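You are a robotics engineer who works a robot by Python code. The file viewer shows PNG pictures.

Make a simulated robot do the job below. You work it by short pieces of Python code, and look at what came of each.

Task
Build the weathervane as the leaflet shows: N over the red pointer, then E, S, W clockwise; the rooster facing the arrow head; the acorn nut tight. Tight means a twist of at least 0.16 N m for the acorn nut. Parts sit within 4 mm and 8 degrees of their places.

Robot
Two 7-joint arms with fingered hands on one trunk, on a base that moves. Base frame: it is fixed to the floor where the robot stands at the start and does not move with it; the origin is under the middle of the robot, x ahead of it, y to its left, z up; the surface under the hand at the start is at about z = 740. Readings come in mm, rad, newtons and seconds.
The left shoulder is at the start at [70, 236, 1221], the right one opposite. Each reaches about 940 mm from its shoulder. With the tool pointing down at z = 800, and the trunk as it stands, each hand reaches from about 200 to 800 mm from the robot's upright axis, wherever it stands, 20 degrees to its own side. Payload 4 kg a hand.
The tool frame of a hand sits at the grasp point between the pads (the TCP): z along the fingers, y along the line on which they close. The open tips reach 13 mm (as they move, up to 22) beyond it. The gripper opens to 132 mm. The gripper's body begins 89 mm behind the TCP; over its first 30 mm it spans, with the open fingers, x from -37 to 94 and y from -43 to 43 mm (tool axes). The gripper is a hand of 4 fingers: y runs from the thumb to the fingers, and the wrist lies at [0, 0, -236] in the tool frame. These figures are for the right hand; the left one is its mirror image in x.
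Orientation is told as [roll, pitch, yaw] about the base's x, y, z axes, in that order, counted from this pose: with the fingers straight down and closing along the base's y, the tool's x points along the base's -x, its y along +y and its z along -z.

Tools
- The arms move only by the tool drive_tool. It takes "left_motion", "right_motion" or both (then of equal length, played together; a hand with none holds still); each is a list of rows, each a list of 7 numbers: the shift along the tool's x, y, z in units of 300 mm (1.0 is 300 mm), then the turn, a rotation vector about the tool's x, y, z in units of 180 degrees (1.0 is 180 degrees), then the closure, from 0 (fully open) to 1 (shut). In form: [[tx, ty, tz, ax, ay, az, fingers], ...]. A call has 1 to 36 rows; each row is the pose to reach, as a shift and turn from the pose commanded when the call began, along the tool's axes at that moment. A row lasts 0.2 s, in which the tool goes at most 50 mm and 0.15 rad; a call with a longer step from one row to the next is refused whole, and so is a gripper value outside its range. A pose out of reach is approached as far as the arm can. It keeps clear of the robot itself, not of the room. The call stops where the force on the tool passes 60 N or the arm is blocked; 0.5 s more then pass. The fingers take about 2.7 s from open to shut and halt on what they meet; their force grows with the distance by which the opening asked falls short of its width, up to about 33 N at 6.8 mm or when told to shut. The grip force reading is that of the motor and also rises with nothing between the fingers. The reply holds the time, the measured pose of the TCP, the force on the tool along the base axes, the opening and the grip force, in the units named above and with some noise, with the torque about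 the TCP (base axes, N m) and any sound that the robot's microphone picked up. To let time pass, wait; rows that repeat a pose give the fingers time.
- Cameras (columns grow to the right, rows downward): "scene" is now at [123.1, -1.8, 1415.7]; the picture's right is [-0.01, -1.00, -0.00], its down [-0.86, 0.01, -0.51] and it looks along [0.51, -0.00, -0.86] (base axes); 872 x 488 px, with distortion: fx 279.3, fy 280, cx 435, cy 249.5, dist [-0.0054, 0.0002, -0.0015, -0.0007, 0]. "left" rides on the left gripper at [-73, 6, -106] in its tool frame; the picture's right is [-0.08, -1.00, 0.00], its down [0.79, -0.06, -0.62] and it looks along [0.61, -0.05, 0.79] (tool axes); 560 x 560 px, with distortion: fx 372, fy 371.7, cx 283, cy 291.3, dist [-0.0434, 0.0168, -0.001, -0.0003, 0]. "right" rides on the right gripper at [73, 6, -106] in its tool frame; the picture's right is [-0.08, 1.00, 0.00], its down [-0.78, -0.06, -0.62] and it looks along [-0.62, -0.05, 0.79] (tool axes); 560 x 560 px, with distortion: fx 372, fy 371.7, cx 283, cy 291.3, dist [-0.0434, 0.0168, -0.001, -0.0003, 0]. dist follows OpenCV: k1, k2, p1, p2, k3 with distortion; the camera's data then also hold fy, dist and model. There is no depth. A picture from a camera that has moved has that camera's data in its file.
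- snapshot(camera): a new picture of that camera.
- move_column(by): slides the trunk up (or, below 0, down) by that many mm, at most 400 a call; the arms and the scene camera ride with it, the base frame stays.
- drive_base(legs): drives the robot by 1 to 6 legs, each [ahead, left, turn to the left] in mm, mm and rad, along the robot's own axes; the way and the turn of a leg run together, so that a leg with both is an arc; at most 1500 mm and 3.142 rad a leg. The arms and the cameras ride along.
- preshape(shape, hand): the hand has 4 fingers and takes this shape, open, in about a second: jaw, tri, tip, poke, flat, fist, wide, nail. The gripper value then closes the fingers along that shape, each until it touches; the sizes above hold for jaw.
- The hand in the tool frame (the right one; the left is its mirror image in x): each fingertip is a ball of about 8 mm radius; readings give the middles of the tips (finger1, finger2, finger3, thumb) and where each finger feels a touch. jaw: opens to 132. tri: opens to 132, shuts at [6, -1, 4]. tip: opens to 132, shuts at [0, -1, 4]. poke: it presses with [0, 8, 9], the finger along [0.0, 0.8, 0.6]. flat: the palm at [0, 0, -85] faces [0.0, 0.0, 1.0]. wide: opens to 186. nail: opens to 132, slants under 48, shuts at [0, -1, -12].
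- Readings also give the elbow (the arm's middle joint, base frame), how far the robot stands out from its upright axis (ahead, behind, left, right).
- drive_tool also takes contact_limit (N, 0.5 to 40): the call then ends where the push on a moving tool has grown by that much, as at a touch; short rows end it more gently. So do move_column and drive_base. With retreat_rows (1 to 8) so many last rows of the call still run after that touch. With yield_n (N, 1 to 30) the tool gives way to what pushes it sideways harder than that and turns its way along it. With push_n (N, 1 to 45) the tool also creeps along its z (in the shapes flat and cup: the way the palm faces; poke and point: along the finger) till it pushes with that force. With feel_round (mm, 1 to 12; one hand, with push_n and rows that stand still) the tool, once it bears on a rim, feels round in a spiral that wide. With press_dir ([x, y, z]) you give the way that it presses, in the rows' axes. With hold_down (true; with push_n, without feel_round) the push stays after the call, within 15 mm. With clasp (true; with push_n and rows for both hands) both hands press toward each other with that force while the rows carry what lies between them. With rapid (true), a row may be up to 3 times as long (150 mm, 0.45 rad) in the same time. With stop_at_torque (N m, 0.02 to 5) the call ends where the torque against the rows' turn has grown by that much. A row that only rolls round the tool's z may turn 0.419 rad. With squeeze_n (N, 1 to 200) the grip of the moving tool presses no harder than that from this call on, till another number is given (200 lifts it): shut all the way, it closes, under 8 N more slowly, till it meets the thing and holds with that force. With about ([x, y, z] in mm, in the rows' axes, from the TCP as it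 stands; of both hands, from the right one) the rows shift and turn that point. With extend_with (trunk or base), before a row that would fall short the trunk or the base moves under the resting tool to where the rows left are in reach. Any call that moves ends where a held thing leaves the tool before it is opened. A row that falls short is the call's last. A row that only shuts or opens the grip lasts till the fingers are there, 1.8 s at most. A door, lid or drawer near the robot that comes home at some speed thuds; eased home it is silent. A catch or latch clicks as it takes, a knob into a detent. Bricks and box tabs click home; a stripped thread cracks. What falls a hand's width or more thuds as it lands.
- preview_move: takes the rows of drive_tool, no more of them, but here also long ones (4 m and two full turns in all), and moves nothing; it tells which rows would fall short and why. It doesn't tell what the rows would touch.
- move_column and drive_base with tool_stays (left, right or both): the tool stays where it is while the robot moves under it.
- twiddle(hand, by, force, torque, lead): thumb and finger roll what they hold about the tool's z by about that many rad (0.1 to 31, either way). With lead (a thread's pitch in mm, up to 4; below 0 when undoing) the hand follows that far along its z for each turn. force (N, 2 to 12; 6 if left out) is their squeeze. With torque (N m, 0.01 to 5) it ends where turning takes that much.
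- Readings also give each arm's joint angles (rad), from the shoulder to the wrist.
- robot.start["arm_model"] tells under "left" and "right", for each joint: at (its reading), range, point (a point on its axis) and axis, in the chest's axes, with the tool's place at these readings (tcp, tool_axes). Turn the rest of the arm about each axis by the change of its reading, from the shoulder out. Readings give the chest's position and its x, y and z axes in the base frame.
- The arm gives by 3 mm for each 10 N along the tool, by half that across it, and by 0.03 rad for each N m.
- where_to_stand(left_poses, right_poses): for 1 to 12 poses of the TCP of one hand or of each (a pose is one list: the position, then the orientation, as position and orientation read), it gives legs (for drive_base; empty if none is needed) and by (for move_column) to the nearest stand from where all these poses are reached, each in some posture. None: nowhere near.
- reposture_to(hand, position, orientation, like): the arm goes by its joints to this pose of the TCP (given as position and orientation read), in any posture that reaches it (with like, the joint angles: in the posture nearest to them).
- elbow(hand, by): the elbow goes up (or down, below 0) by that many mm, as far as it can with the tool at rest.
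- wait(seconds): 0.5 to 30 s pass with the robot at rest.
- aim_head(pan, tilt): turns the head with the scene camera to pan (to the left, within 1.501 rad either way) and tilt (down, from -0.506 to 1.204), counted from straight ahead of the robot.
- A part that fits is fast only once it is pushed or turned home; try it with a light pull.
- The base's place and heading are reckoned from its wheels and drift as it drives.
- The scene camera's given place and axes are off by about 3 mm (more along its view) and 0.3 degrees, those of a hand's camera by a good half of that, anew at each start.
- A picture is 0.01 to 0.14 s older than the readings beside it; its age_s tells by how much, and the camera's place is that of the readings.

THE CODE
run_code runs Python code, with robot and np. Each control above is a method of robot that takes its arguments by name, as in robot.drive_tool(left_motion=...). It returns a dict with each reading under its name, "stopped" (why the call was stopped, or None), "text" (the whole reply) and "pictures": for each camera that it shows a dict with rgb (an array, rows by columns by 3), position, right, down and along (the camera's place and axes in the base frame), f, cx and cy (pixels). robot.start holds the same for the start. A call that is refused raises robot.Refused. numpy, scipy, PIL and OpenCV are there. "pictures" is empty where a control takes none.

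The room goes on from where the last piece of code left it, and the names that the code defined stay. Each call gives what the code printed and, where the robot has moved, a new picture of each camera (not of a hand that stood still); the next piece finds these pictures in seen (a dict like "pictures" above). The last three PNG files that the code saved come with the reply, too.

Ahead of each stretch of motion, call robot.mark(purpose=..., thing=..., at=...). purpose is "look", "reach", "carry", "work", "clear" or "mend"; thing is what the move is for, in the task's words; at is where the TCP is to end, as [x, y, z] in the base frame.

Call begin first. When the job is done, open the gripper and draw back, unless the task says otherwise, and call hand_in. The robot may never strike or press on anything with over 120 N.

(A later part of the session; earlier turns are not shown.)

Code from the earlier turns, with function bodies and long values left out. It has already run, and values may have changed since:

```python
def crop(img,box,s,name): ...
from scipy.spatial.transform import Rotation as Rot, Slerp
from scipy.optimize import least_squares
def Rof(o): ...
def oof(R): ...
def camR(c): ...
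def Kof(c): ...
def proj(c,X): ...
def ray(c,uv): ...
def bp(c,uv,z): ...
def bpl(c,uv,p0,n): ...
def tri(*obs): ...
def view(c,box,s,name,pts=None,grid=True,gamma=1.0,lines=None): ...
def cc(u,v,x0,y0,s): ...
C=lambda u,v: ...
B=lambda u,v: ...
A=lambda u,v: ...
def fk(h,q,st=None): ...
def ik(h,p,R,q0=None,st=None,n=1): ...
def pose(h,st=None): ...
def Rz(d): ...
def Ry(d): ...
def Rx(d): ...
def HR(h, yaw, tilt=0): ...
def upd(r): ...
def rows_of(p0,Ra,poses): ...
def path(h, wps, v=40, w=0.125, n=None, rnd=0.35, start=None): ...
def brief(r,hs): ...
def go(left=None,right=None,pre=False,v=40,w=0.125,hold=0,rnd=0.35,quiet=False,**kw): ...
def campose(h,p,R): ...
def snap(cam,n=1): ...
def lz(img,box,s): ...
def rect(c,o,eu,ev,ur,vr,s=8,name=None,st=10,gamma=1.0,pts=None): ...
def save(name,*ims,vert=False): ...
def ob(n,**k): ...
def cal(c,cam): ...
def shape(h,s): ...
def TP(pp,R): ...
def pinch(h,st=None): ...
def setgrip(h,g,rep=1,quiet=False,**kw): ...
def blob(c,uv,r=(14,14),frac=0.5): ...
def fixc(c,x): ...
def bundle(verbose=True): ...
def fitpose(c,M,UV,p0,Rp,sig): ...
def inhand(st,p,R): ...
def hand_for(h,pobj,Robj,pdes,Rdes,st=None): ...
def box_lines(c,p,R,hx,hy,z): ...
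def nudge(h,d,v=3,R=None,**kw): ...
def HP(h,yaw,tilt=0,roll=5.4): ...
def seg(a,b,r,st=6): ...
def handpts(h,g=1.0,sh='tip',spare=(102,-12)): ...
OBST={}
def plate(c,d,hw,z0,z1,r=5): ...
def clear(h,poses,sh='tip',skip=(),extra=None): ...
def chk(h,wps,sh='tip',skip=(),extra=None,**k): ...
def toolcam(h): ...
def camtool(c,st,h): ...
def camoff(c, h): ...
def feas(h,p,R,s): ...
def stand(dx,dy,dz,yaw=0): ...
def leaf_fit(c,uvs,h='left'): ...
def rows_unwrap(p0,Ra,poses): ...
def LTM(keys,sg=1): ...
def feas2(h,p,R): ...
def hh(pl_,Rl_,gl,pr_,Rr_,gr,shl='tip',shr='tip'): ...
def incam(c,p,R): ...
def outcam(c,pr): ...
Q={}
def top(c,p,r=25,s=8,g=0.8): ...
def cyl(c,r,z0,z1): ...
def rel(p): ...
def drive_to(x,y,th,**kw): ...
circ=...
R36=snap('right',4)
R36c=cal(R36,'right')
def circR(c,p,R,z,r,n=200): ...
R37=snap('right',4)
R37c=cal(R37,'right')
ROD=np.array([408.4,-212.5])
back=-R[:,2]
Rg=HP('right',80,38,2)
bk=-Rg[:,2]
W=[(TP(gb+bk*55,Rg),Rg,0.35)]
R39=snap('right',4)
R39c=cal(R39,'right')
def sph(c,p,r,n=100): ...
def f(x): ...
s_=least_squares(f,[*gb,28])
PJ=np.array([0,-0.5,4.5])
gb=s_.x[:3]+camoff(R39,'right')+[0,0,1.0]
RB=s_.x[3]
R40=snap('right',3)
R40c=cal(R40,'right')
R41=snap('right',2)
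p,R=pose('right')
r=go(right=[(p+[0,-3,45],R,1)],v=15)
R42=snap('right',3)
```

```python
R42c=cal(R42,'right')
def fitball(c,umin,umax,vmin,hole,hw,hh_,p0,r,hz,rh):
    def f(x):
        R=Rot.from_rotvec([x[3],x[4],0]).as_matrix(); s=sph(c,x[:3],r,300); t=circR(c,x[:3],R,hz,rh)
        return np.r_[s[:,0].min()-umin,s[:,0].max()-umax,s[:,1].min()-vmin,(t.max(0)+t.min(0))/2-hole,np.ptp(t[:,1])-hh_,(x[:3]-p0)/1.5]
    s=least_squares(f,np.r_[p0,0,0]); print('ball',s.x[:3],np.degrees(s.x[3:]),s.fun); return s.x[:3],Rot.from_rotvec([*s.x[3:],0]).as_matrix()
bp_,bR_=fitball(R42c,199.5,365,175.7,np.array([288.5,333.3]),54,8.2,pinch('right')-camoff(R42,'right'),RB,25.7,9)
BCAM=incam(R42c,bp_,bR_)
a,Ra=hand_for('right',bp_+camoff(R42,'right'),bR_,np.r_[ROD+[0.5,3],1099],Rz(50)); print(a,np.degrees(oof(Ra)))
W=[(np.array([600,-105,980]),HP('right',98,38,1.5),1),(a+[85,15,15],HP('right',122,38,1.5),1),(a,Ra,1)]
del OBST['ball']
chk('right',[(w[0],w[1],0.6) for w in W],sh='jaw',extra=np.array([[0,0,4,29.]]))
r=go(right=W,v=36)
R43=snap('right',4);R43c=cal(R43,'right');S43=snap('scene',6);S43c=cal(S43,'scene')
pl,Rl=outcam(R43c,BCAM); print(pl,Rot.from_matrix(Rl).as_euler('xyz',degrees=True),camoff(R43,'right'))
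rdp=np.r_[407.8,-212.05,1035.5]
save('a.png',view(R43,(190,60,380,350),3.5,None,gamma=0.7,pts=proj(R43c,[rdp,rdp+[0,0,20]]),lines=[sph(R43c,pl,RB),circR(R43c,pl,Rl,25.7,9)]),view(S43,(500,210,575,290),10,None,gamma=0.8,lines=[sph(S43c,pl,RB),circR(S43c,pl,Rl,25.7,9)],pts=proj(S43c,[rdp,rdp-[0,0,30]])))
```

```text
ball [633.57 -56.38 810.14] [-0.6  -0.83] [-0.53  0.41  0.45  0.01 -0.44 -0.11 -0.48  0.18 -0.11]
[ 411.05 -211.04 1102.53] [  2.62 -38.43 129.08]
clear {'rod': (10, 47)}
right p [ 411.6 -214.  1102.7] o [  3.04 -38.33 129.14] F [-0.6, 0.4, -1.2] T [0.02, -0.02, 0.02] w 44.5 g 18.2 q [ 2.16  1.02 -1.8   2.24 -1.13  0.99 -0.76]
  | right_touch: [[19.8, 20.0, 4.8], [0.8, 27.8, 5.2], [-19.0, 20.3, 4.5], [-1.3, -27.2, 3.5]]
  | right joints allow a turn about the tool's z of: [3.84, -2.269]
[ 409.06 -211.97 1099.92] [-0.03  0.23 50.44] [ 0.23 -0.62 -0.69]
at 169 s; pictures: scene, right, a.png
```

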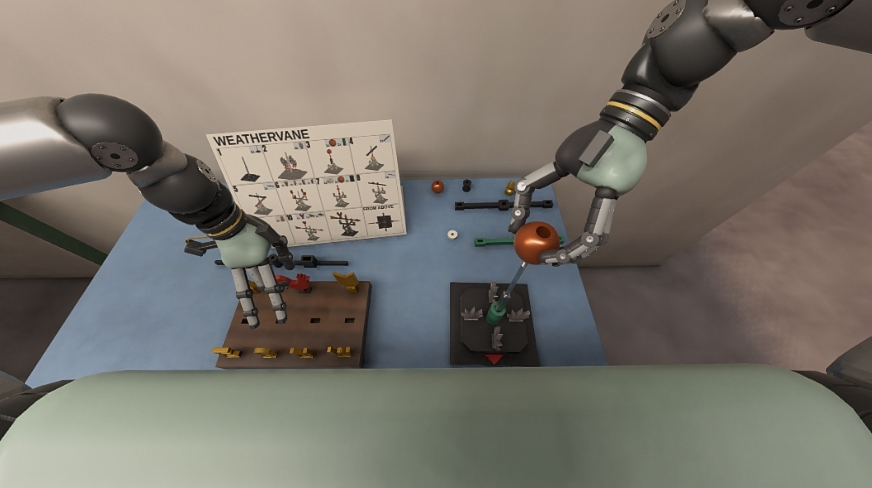

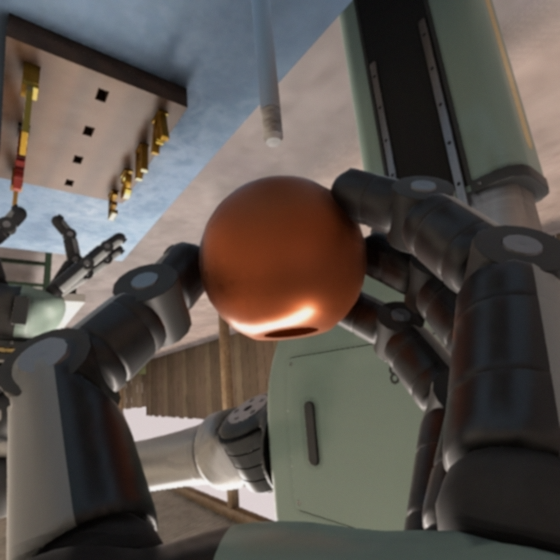

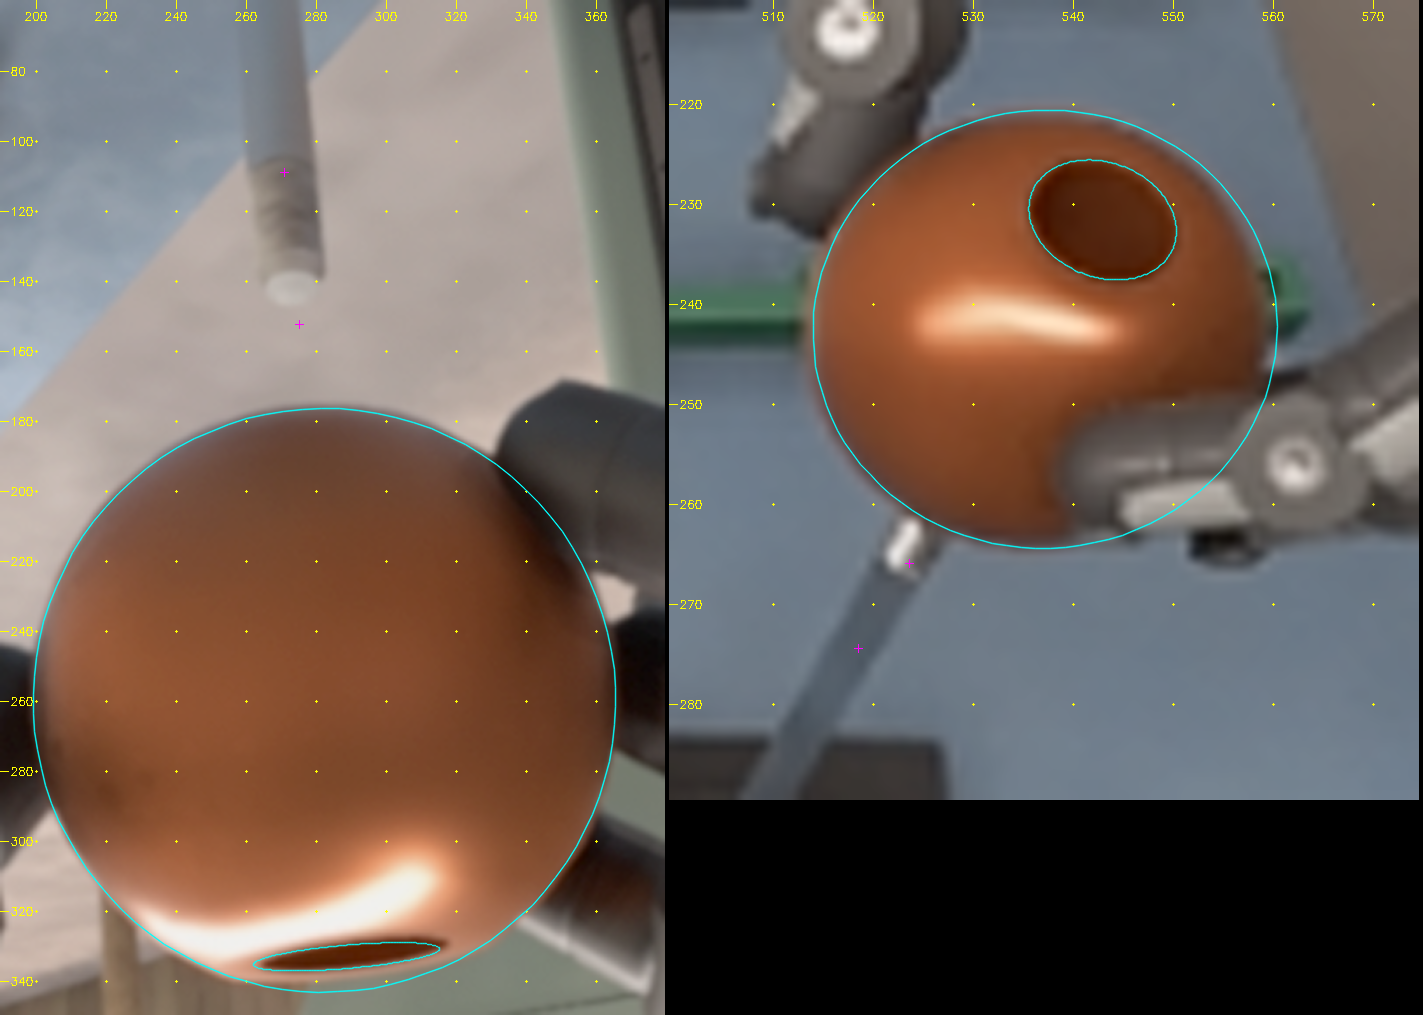

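```python
bp_,bR_=fitball(R43c,199.3,365.3,175.7,np.array([290.7,332.3]),54,8.8,pl,RB,25.7,9)
BCAM=incam(R43c,bp_,bR_)
rtop=bp(R43c,(272.7,142),1050.7); print(rtop,bpl(R43c,(272.7,142),rdp,[np.cos(np.radians(129)),np.sin(np.radians(129)),0]))
a,Ra=hand_for('right',bp_,bR_,np.r_[407.9,-212.2,1084],np.eye(3)); print(a,np.degrees(oof(Ra)))
r=go(right=[(a,Ra,1)],v=8,w=0.04,quiet=True)
r=go(right=[(a-[0,0,122],Ra,1)],v=10,contact_limit=2.5)
R44=snap('right',4);R44c=cal(R44,'right');S44=snap('scene',6);S44c=cal(S44,'scene')
pl,Rl=outcam(R44c,BCAM); print(pl,Rot.from_matrix(Rl).as_euler('xyz',degrees=True),camoff(R44,'right'))
save('a.png',view(R44,(190,80,380,400),3,None,gamma=0.7,lines=[sph(R44c,pl,RB),circR(R44c,pl,Rl,25.7,9),proj(R44c,[pl+[0,0,z] for z in(-60,-40,40,60)])]),view(S44,(480,250,550,330),10,None,gamma=0.8))
```

```text
ball [ 408.96 -211.93 1099.74] [ 0.49 -1.36] [-0.14  0.13  0.1   0.   -0.08 -0.02 -0.06  0.03 -0.12]
[ 408.05 -211.55 1050.7 ] [ 408.2  -211.73 1050.87]
[ 410.61 -214.25 1086.92] [  4.79 -38.8  128.05]
right p [ 409.5 -214.3  964. ] o [  5.27 -38.85 127.37] F [-0.5, -0.1, -1.9] T [-0.04, -0.03, -0.01] w 44.5 g 18.4 q [ 1.91  0.98 -1.99  2.24 -1.01  0.67 -0.9 ]
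  | right_touch: [[20.3, 19.6, 4.7], [0.6, 27.8, 5.3], [-19.1, 20.7, 5.2], [-0.7, -27.7, 2.9]]
  | right joints allow a turn about the tool's z of: [3.84, -2.094]
[ 406.89 -211.46  960.14] [-0.4   0.35 -0.57] [ 0.39 -1.29 -0.05]
at 175 s; pictures: scene, right, a.png
```

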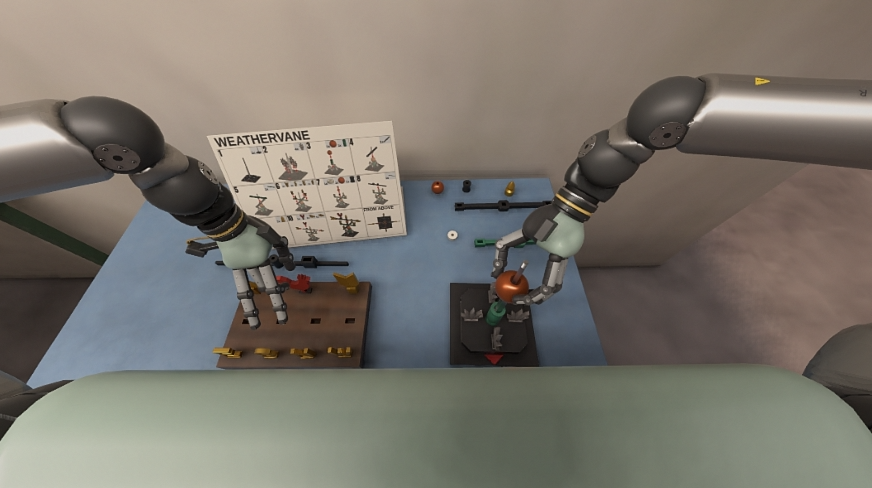

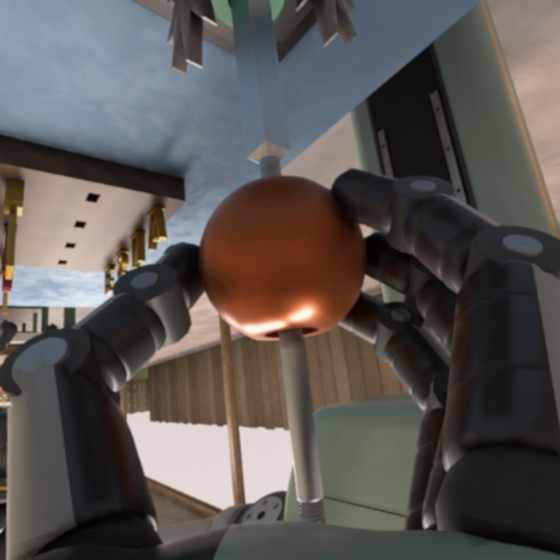

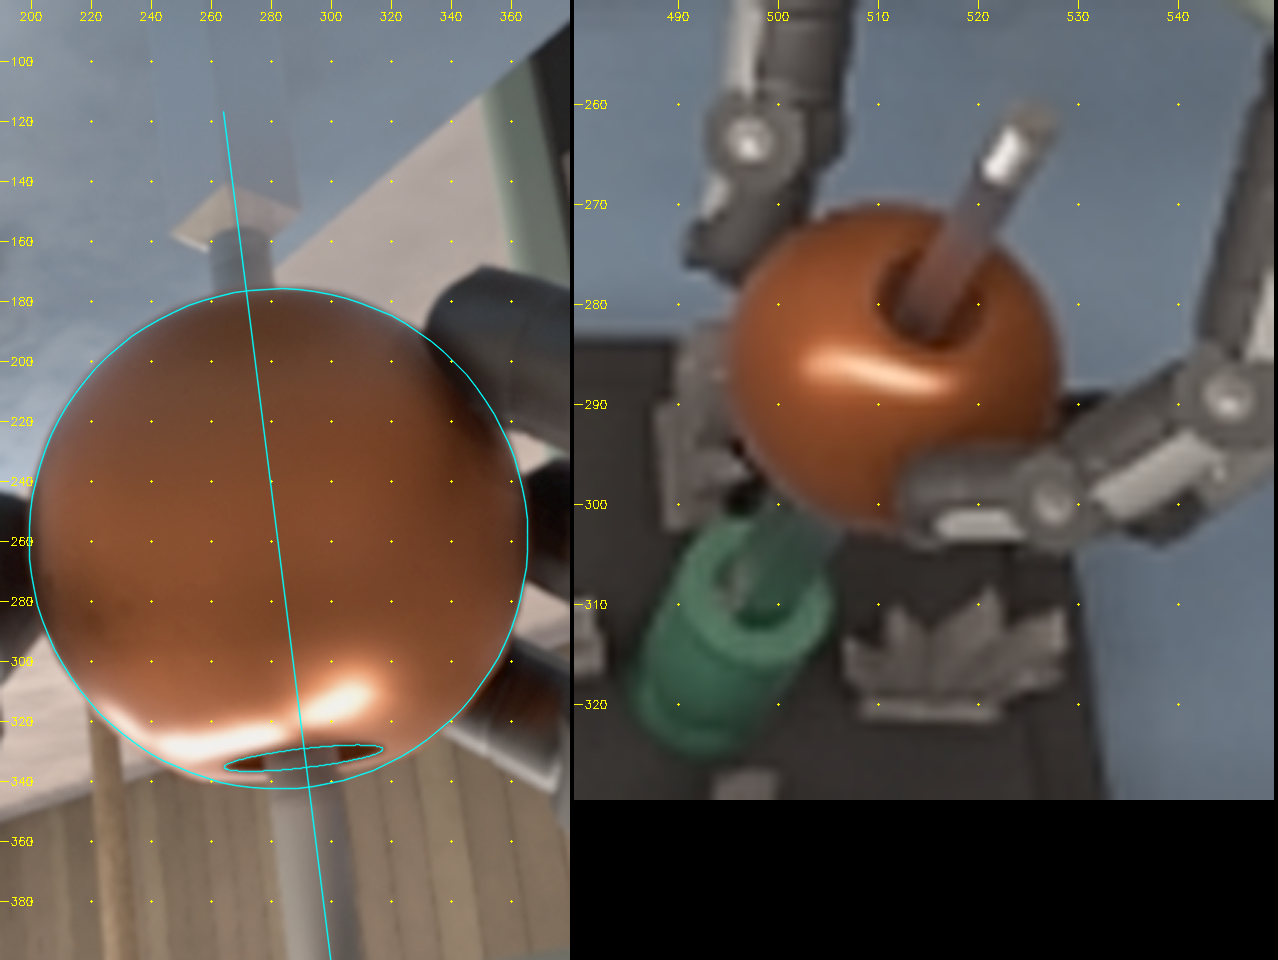

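```python
p,R=pose('right'); d=np.array([0.9,-0.8,0])
r=go(right=[(p+d+[0,0,-8],R,1),(p+d+[0,0,-100],R,1)],v=7,contact_limit=3.5)
R45=snap('right',3);R45c=cal(R45,'right');pl,Rl=outcam(R45c,BCAM); print(pl)
```

```text
right p [ 410.3 -215.2  869.4] o [  5.1  -38.67 127.37] F [-0.9, -1.1, -0.9] T [-0.02, 0.03, 0.02] w 44.5 g 18.0 q [ 1.73  0.91 -2.1   2.13 -0.91  0.5  -1.03]
STOPPED stopped in row 16 (right hand): the force on the tool changed by as much as was asked; the commanded pose now lies on the row's line, as far along as the tool got
  | right_touch: [[20.1, 19.0, 5.3], [0.8, 27.1, 4.5], [-18.8, 19.9, 5.0], [-0.8, -28.0, 4.6]]
  | right joints allow a turn about the tool's z of: [4.014, -1.92]
  | stopped in row 16 (right hand): the force on the tool changed by as much as was asked; the commanded pose now lies on the row's line, as far along as the tool got
[ 406.91 -212.7   865.49]
at 180 s; pictures: scene, right
```

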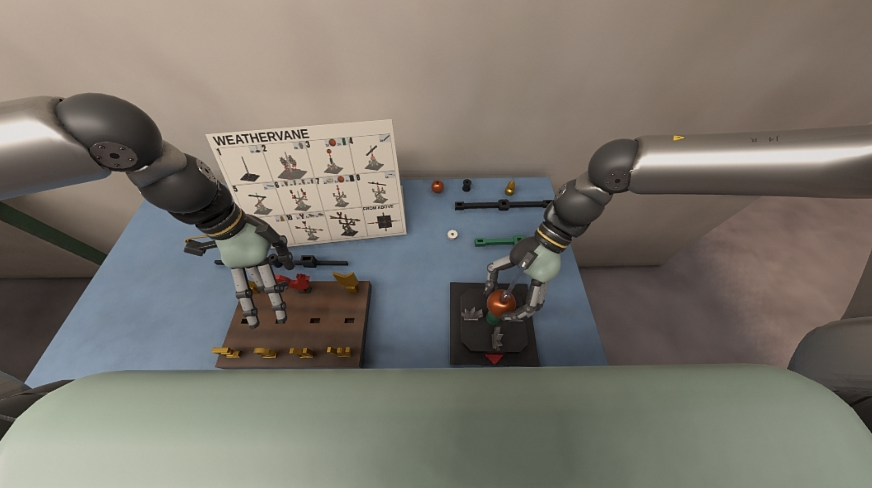

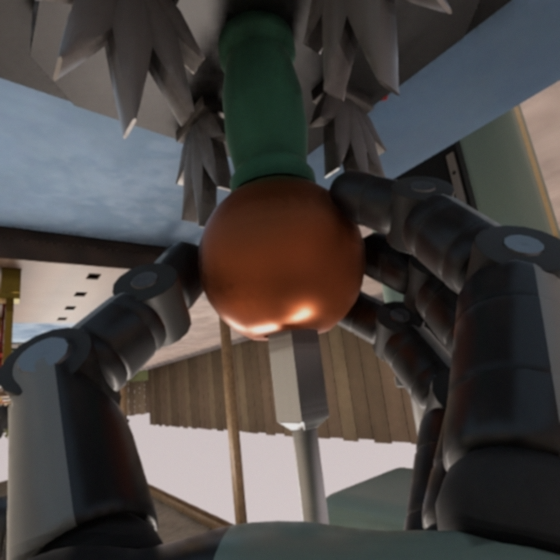

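```python
OBST['ball']=np.array([[*ROD,865.5,29]])
p,R=pose('right'); back=-R[:,2]
robot.mark(purpose='clear',thing='big ball',at=list(p+back*70))
setgrip('right',0.42,quiet=True)
Rg=HP('right',91,0,2); gb=np.array([768,-352,749.5])
W=[(p+back*50+[8,-8,0],R,0.42),(np.array([600,-310,880]),HP('right',110,18,2),0.6),(gb+[0,0,62],Rg,0.76)]
chk('right',W,sh='jaw')
r=go(right=W+[(gb+[0,0,4],Rg,0.76)],pre=True)
if 'fall short' not in r['text']:
    robot.mark(purpose='reach',thing='black arm',at=list(gb))
    r=go(right=W,v=38)
    R46=snap('right',5);R46c=cal(R46,'right')
    view(R46,(180,0,400,480),2.5,'a.png',gamma=0.55)
    rect(R46c,[0,0,755.2],[0,-1,0],[1,0,0],(130,440),(740,795),4.5,'b.png',gamma=0.55)
```

```text
clear {'ball': (9, 0)}
14 rows: every row is in reach
right fingertips at the last pose, as now bent (base frame): [[724.0, -373.0, 750.0], [722.0, -350.0, 750.0], [723.0, -327.0, 750.0], [818.0, -348.0, 747.0]]
right p [ 770.5 -348.5  811.3] o [ 2.12 -0.11 91.5 ] F [-0.2, -0.1, 0.4] T [0.03, -0.03, 0.01] w 29.8 g 0.0 q [ 1.64  0.3  -2.26  0.84 -1.11  0.51 -0.98]
  | right joints allow a turn about the tool's z of: [4.363, -2.269]
at 185 s; pictures: scene, right, a.png, b.png
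```

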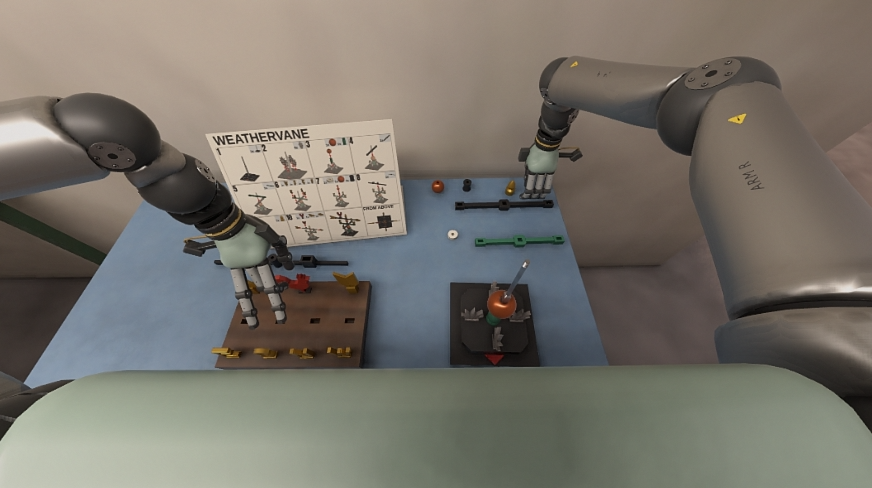

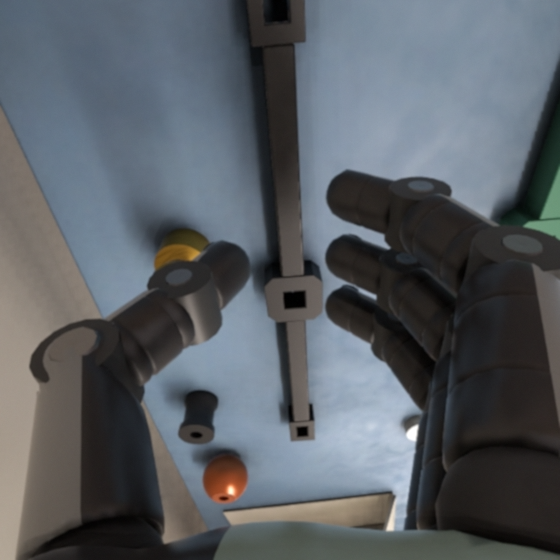

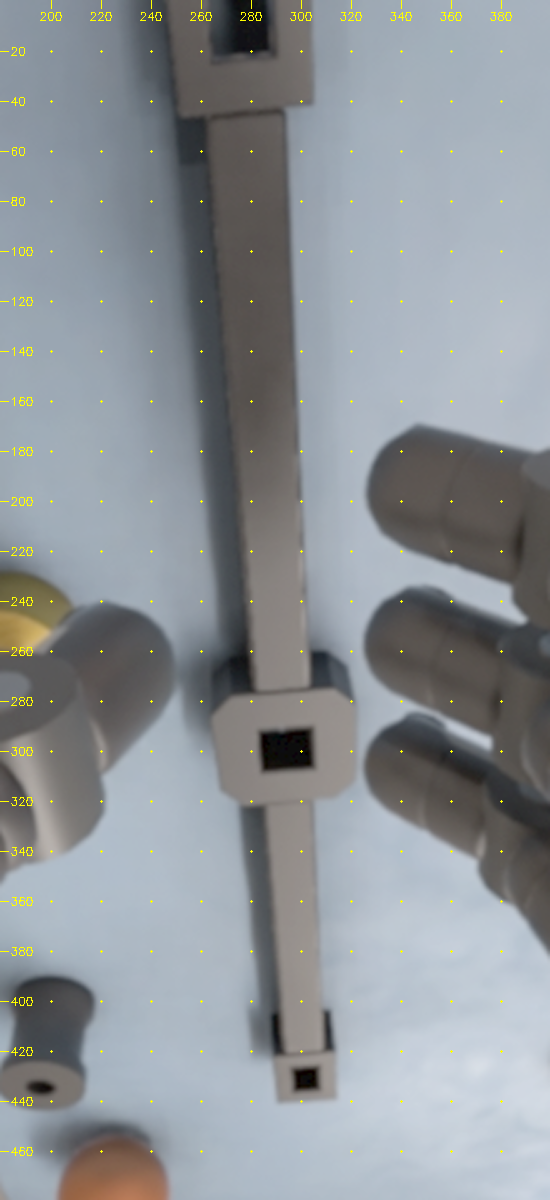

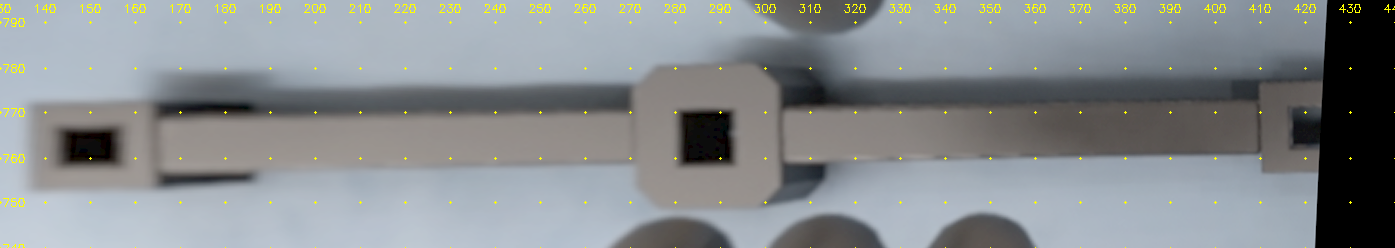

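```python
off=camoff(R46,'right'); print(off)
hub=np.array([764.7,-287,755.2]); byaw=90.88; bd=Rz(byaw)[:,0]
Rg=HP('right',byaw,0,2)
gb=hub-65*bd+[0,0,-5.3]+off
chk('right',[(gb-Rg@PJ,Rg,0.8)],sh='jaw',skip=('bbar',))
r=go(right=[(gb-Rg@PJ+[0,0,22],Rg,0.79),(gb-Rg@PJ,Rg,0.79)],v=12,contact_limit=3)
print(pinch('right')-gb,r['right_fingertips'])
R47=snap('right',3);R47c=cal(R47,'right')
rect(R47c,[0,0,755.2],[0,-1,0],[1,0,0],(130,440),(735,800),4.5,'b.png',gamma=0.55,pts=[(-(pinch('right')-camoff(R47,'right'))[1],(pinch('right')-camoff(R47,'right'))[0])]);
```

```text
[-0.36  0.36 -1.8 ]
clear {'table': (-2, 7), 'nut': (11, 7)}
right p [ 765.1 -350.7  754.7] o [ 1.89  0.   90.58] F [0.5, -0.1, 0.3] T [-0.01, -0.02, 0.02] w 29.1 g 0.0 q [ 1.51  0.28 -2.22  0.74 -1.07  0.45 -1.  ]
STOPPED stopped in row 7 (right hand): the force on the tool changed by as much as was asked; the commanded pose now lies on the row's line, as far along as the tool got
  | right joints allow a turn about the tool's z of: [4.712, -2.269]
  | stopped in row 7 (right hand): the force on the tool changed by as much as was asked; the commanded pose now lies on the row's line, as far along as the tool got
[0.06 0.54 2.13] [[23.1, 22.4, 4.5], [0.5, 22.6, 5.0], [-23.4, 22.4, 5.0], [0.3, -23.5, 3.9]]
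at 188 s; pictures: scene, right, b.png
```

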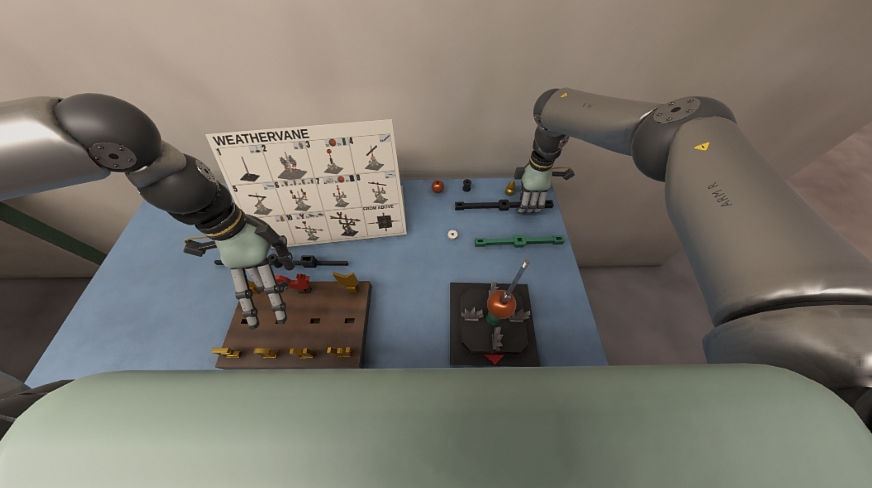

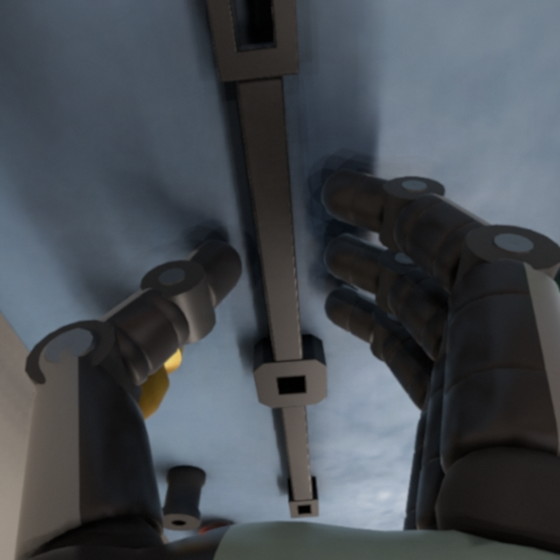

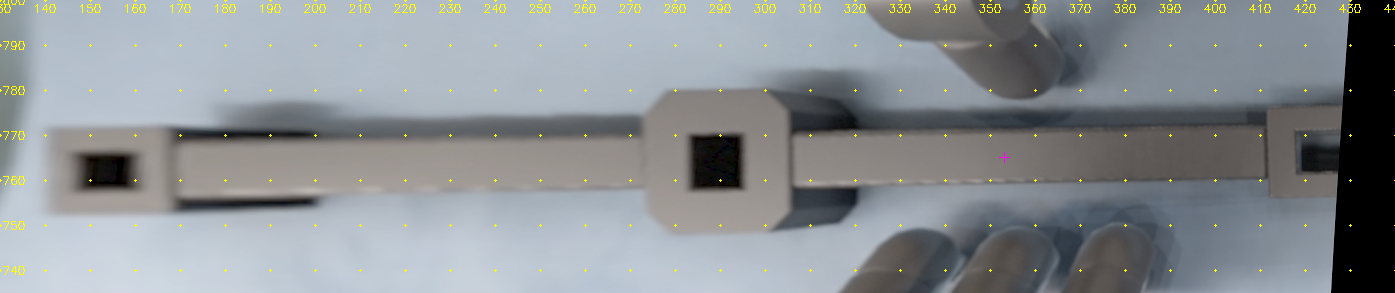

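```python
p,R=pose('right')
r=go(right=[(p+[0,0,0.6],R,0.84)],quiet=True)
r=setgrip('right',1.0,rep=3,squeeze_n=24)
R48=snap('right',3);R48c=cal(R48,'right')
p,R=pose('right')
robot.mark(purpose='carry',thing='black arm',at=[473,-214,905])
r=go(right=[(p+[-5,0,60],R,1)],v=15); print(r['right_fingertips'])
R49=snap('right',4);R49c=cal(R49,'right')
save('a.png',view(R48,(195,0,345,530),2.3,None,gamma=0.55),view(R49,(195,0,345,530),2.3,None,gamma=0.55))
save('b.png',view(R49,(200,0,320,100),6,None,gamma=0.55),view(R49,(240,325,340,530),5,None,gamma=0.55))
```

```text
right p [ 764.1 -351.3  758.2] o [ 1.89  0.06 90.87] F [1.1, -1.1, 0.6] T [0.05, 0.01, 0.0] w 6.9 g 24.0 q [ 1.52  0.29 -2.22  0.76 -1.07  0.44 -0.99]
  | right_touch: [[23.4, 5.0, 5.4], [0.1, 4.9, 5.4], [-23.4, 3.9, 4.5], [-0.4, -7.3, 3.6]]
  | right joints allow a turn about the tool's z of: [4.712, -2.269]
[[22.5, 11.7, 5.8], [-0.2, 11.1, 4.3], [-22.7, 9.7, 5.0], [0.1, -12.9, 2.9]]
right p [ 758.5 -352.   818.2] o [ 1.95  0.23 90.76] F [-0.1, 0.3, -1.4] T [-0.13, 0.03, -0.02] w 6.9 g 23.6 q [ 1.65  0.37 -2.17  0.94 -1.16  0.4  -0.96]
  | right_touch: [[22.5, 4.9, 5.1], [-0.1, 5.3, 4.9], [-22.6, 5.1, 4.4], [-0.9, -7.1, 4.2]]
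  | right joints allow a turn about the tool's z of: [4.189, -2.269]
[[22.5, 11.7, 5.8], [-0.2, 11.1, 4.3], [-22.9, 11.0, 6.0], [0.1, -12.9, 2.9]]
at 193 s; pictures: scene, right, a.png, b.png
```

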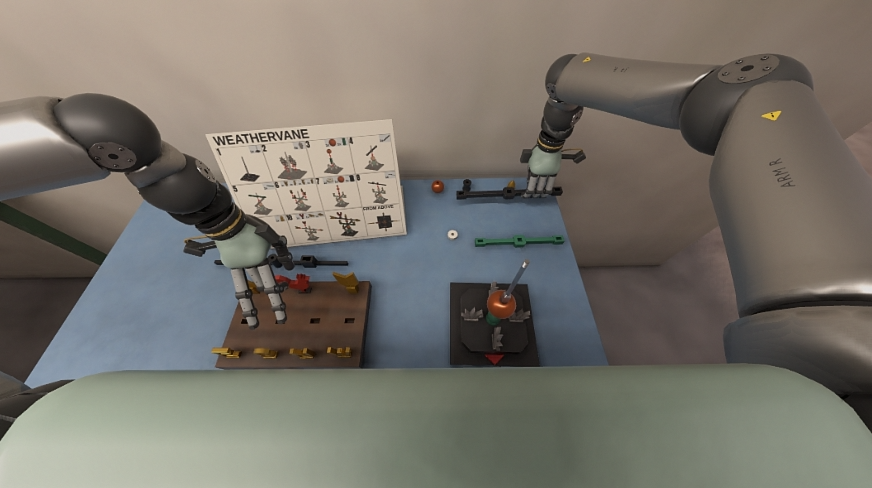

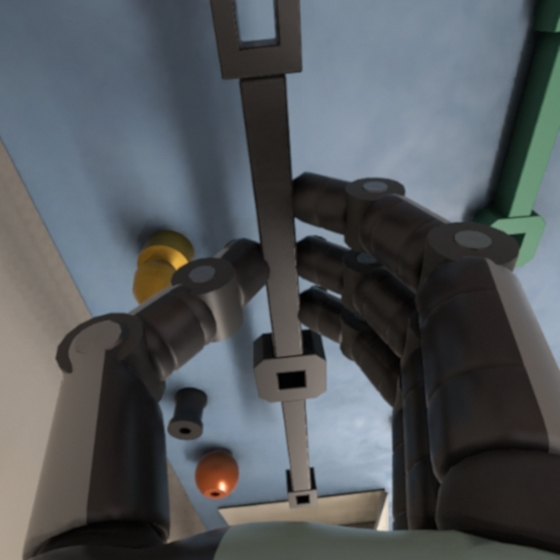

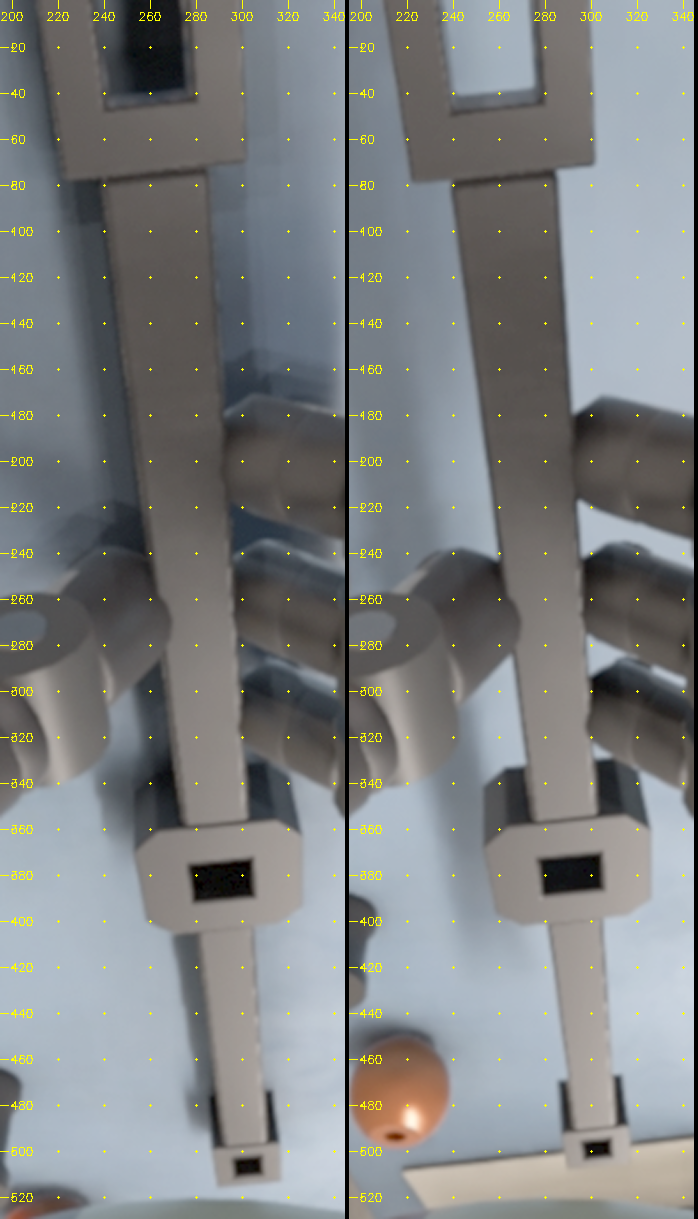

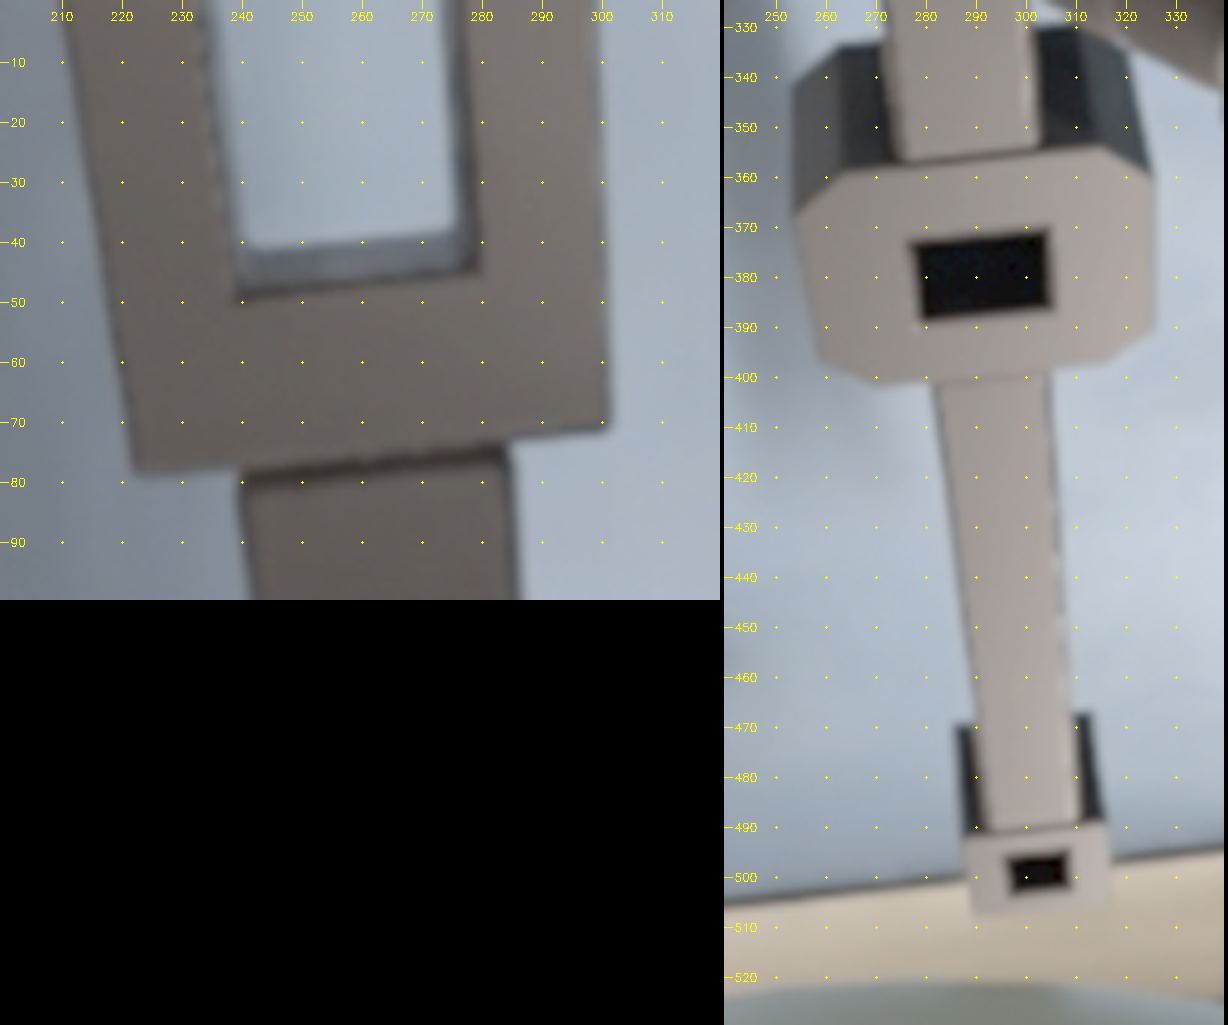

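```python
print([bp(R48c,uv,755.5).round(1) for uv in[(222.5,78),(301.5,69.5),(291.3,382),(302.3,506.5)]])
def barM(L): return np.array([[-(L-14),-10,0],[-(L-14),10,0],[-6.3,-6.3,0],[-6.3,6.3,0],[6.3,6.3,0],[6.3,-6.3,0],[L,0,0],[-16,-10.5,-16],[-16,10.5,-16]],float)
uv=[(222,79),(301.7,71.7),(276.7,372.7),(304.7,370),(305.7,386.5),(278.7,389),(302.3,499),(263,333.3),(313,329.8)]
h48=bp(R48c,(291.3,382),755.5)
p0,Rp=outcam(R49c,incam(R48c,h48,Rz(byaw)))
pb,Rb,x,res=fitpose(R49c,barM(137),uv,p0,Rp,[1,1,1.5,.1,.1,.05]); print(pb,Rot.from_matrix(Rb).as_euler('xyz',degrees=True),x[:3],res.ravel())
print('pinch in bar',Rb.T@(pinch('right')-camoff(R49,'right')-pb))
KCAM=incam(R49c,pb,Rb)
a,Ra=hand_for('right',pb+camoff(R49,'right'),Rb,np.r_[ROD+[0,1],1051+16+18],Rz(178)); print(a,np.degrees(oof(Ra)))
p,R=pose('right')
barpts=np.array([np.r_[R.T@(pb+Rb@np.array([t,0,-8])-p),11] for t in np.linspace(-145,145,40)])
OBST.pop('bbar',None)
W=[(np.array([715,-335,960]),HP('right',105,0,2),1),(np.array([625,-290,1095]),HP('right',135,0,2),1),(a+[40,-12,12],HP('right',170,0,2),1),(a,Ra,1)]
chk('right',W,sh='jaw',extra=barpts)
r=go(right=W+[(a-[0,0,182],Ra,1)],pre=True,v=30,w=0.1)
```

```text
[array([ 773.8, -410.3,  755.5]), array([ 753.4, -410.9,  755.5]), array([ 762.3, -286.4,  755.5]), array([ 761.5, -149.3,  755.5])]
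[ 758.13 -287.49  817.24] [ 0.3   2.03 90.63] [-1.44  0.13  0.11] [-0.21  0.05  0.45  0.11 -0.23 -0.13 -0.04  0.57 -0.08  0.92  0.05  0.3   0.57  0.05  2.04 -1.   -2.56 -0.84]
pinch in bar [-63.6   -0.7   -3.06]
[ 472.13 -213.83 1085.57] [  1.64  -1.8  178.14]
clear {'rod': (8, 52)}
26 rows: every row is in reach
right fingertips at the last pose, as now bent (base frame): [[495.0, -225.0, 898.0], [472.0, -224.0, 898.0], [449.0, -224.0, 899.0], [473.0, -200.0, 900.0]]
at 193 s; pictures: scene
```

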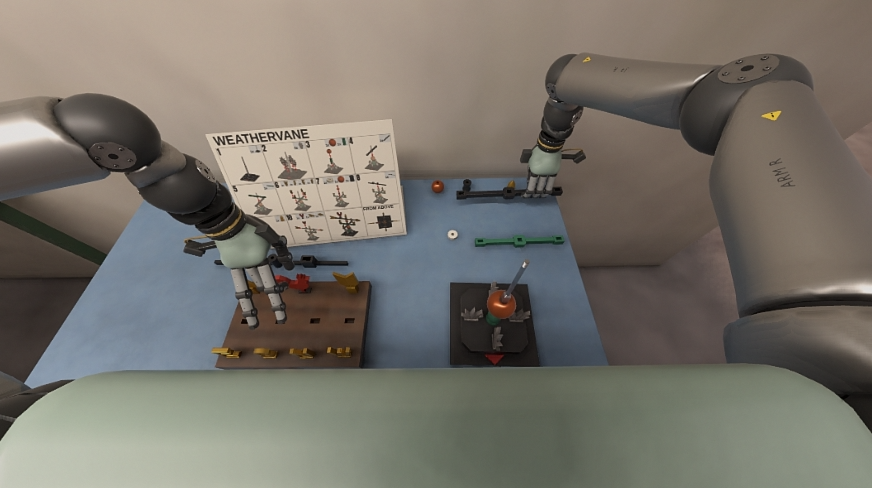

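```python
save('a.png',view(R36,(240,190,520,540),2,None,gamma=0.7),view(R37,(240,340,440,540),2.5,None,gamma=0.7))
X,e=tri((R36c,(277,336)),(R37c,(291,471)),(R43c,(289,357)));print('panel corner',X,e)
for uv in[(297,376),(302,433),(281,473),(420,345),(270,495),(262,340),(420,215)]: print(uv,bpl(R36c,uv,X,[1,0,0]))
```

```text
panel corner [ 225.73   15.84 1117.67] [2.5, 1.9, 2.4]
(297, 376) [ 225.73   -8.74 1165.69]
(302, 433) [ 225.73   -7.32 1223.23]
(281, 473) [ 225.73   34.06 1267.49]
(420, 345) [ 225.73 -155.26 1150.44]
(270, 495) [ 225.73   57.99 1294.1 ]
(262, 340) [ 225.73   47.23 1120.74]
(420, 215) [ 225.73 -174.64 1050.94]
at 193 s; pictures: a.png
```

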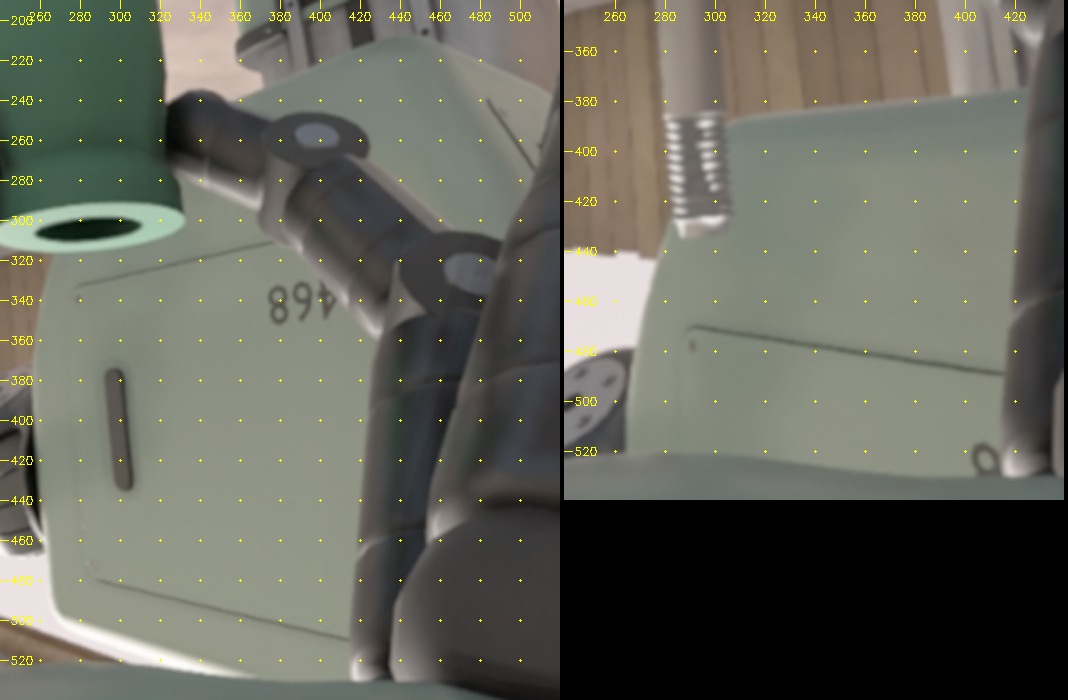

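```python
r=go(right=W,v=28,w=0.09); print(r['right_fingertips'])
R50=snap('right',4);R50c=cal(R50,'right');S50=snap('scene',6);S50c=cal(S50,'scene')
pb,Rb=outcam(R50c,KCAM); print(pb,Rot.from_matrix(Rb).as_euler('xyz',degrees=True),camoff(R50,'right'))
save('a.png',view(R50,(200,0,320,100),5,None,gamma=0.55,pts=proj(R50c,pb+barM(137)@Rb.T)),view(R50,(230,290,350,530),4.5,None,gamma=0.55,pts=proj(R50c,np.vstack([pb+barM(137)@Rb.T,rtop]))))
view(S50,(480,190,590,380),6,'b.png',gamma=0.6,pts=proj(S50c,[pb,pb+137*Rb[:,0],pb-137*Rb[:,0],rtop]));
```

```text
right p [ 472.5 -212.5 1084.1] o [  1.38  -1.89 177.96] F [-0.9, 0.8, -2.1] T [-0.05, -0.1, -0.03] w 6.9 g 24.1 q [ 2.48  0.56 -1.98  2.27 -1.19  0.68 -1.45]
  | right_touch: [[23.6, 5.2, 4.8], [0.6, 4.4, 4.4], [-23.2, 4.8, 5.1], [0.6, -6.0, 3.9]]
  | right joints allow a turn about the tool's z of: [4.363, -1.571]
[[22.5, 11.7, 5.8], [-0.2, 11.1, 4.3], [-22.8, 10.3, 4.5], [0.1, -12.9, 2.9]]
[ 407.64 -209.38 1086.31] [ -0.09  -0.1  177.89] [ 1.09 -1.07 -2.65]
at 198 s; pictures: scene, right, a.png, b.png
```

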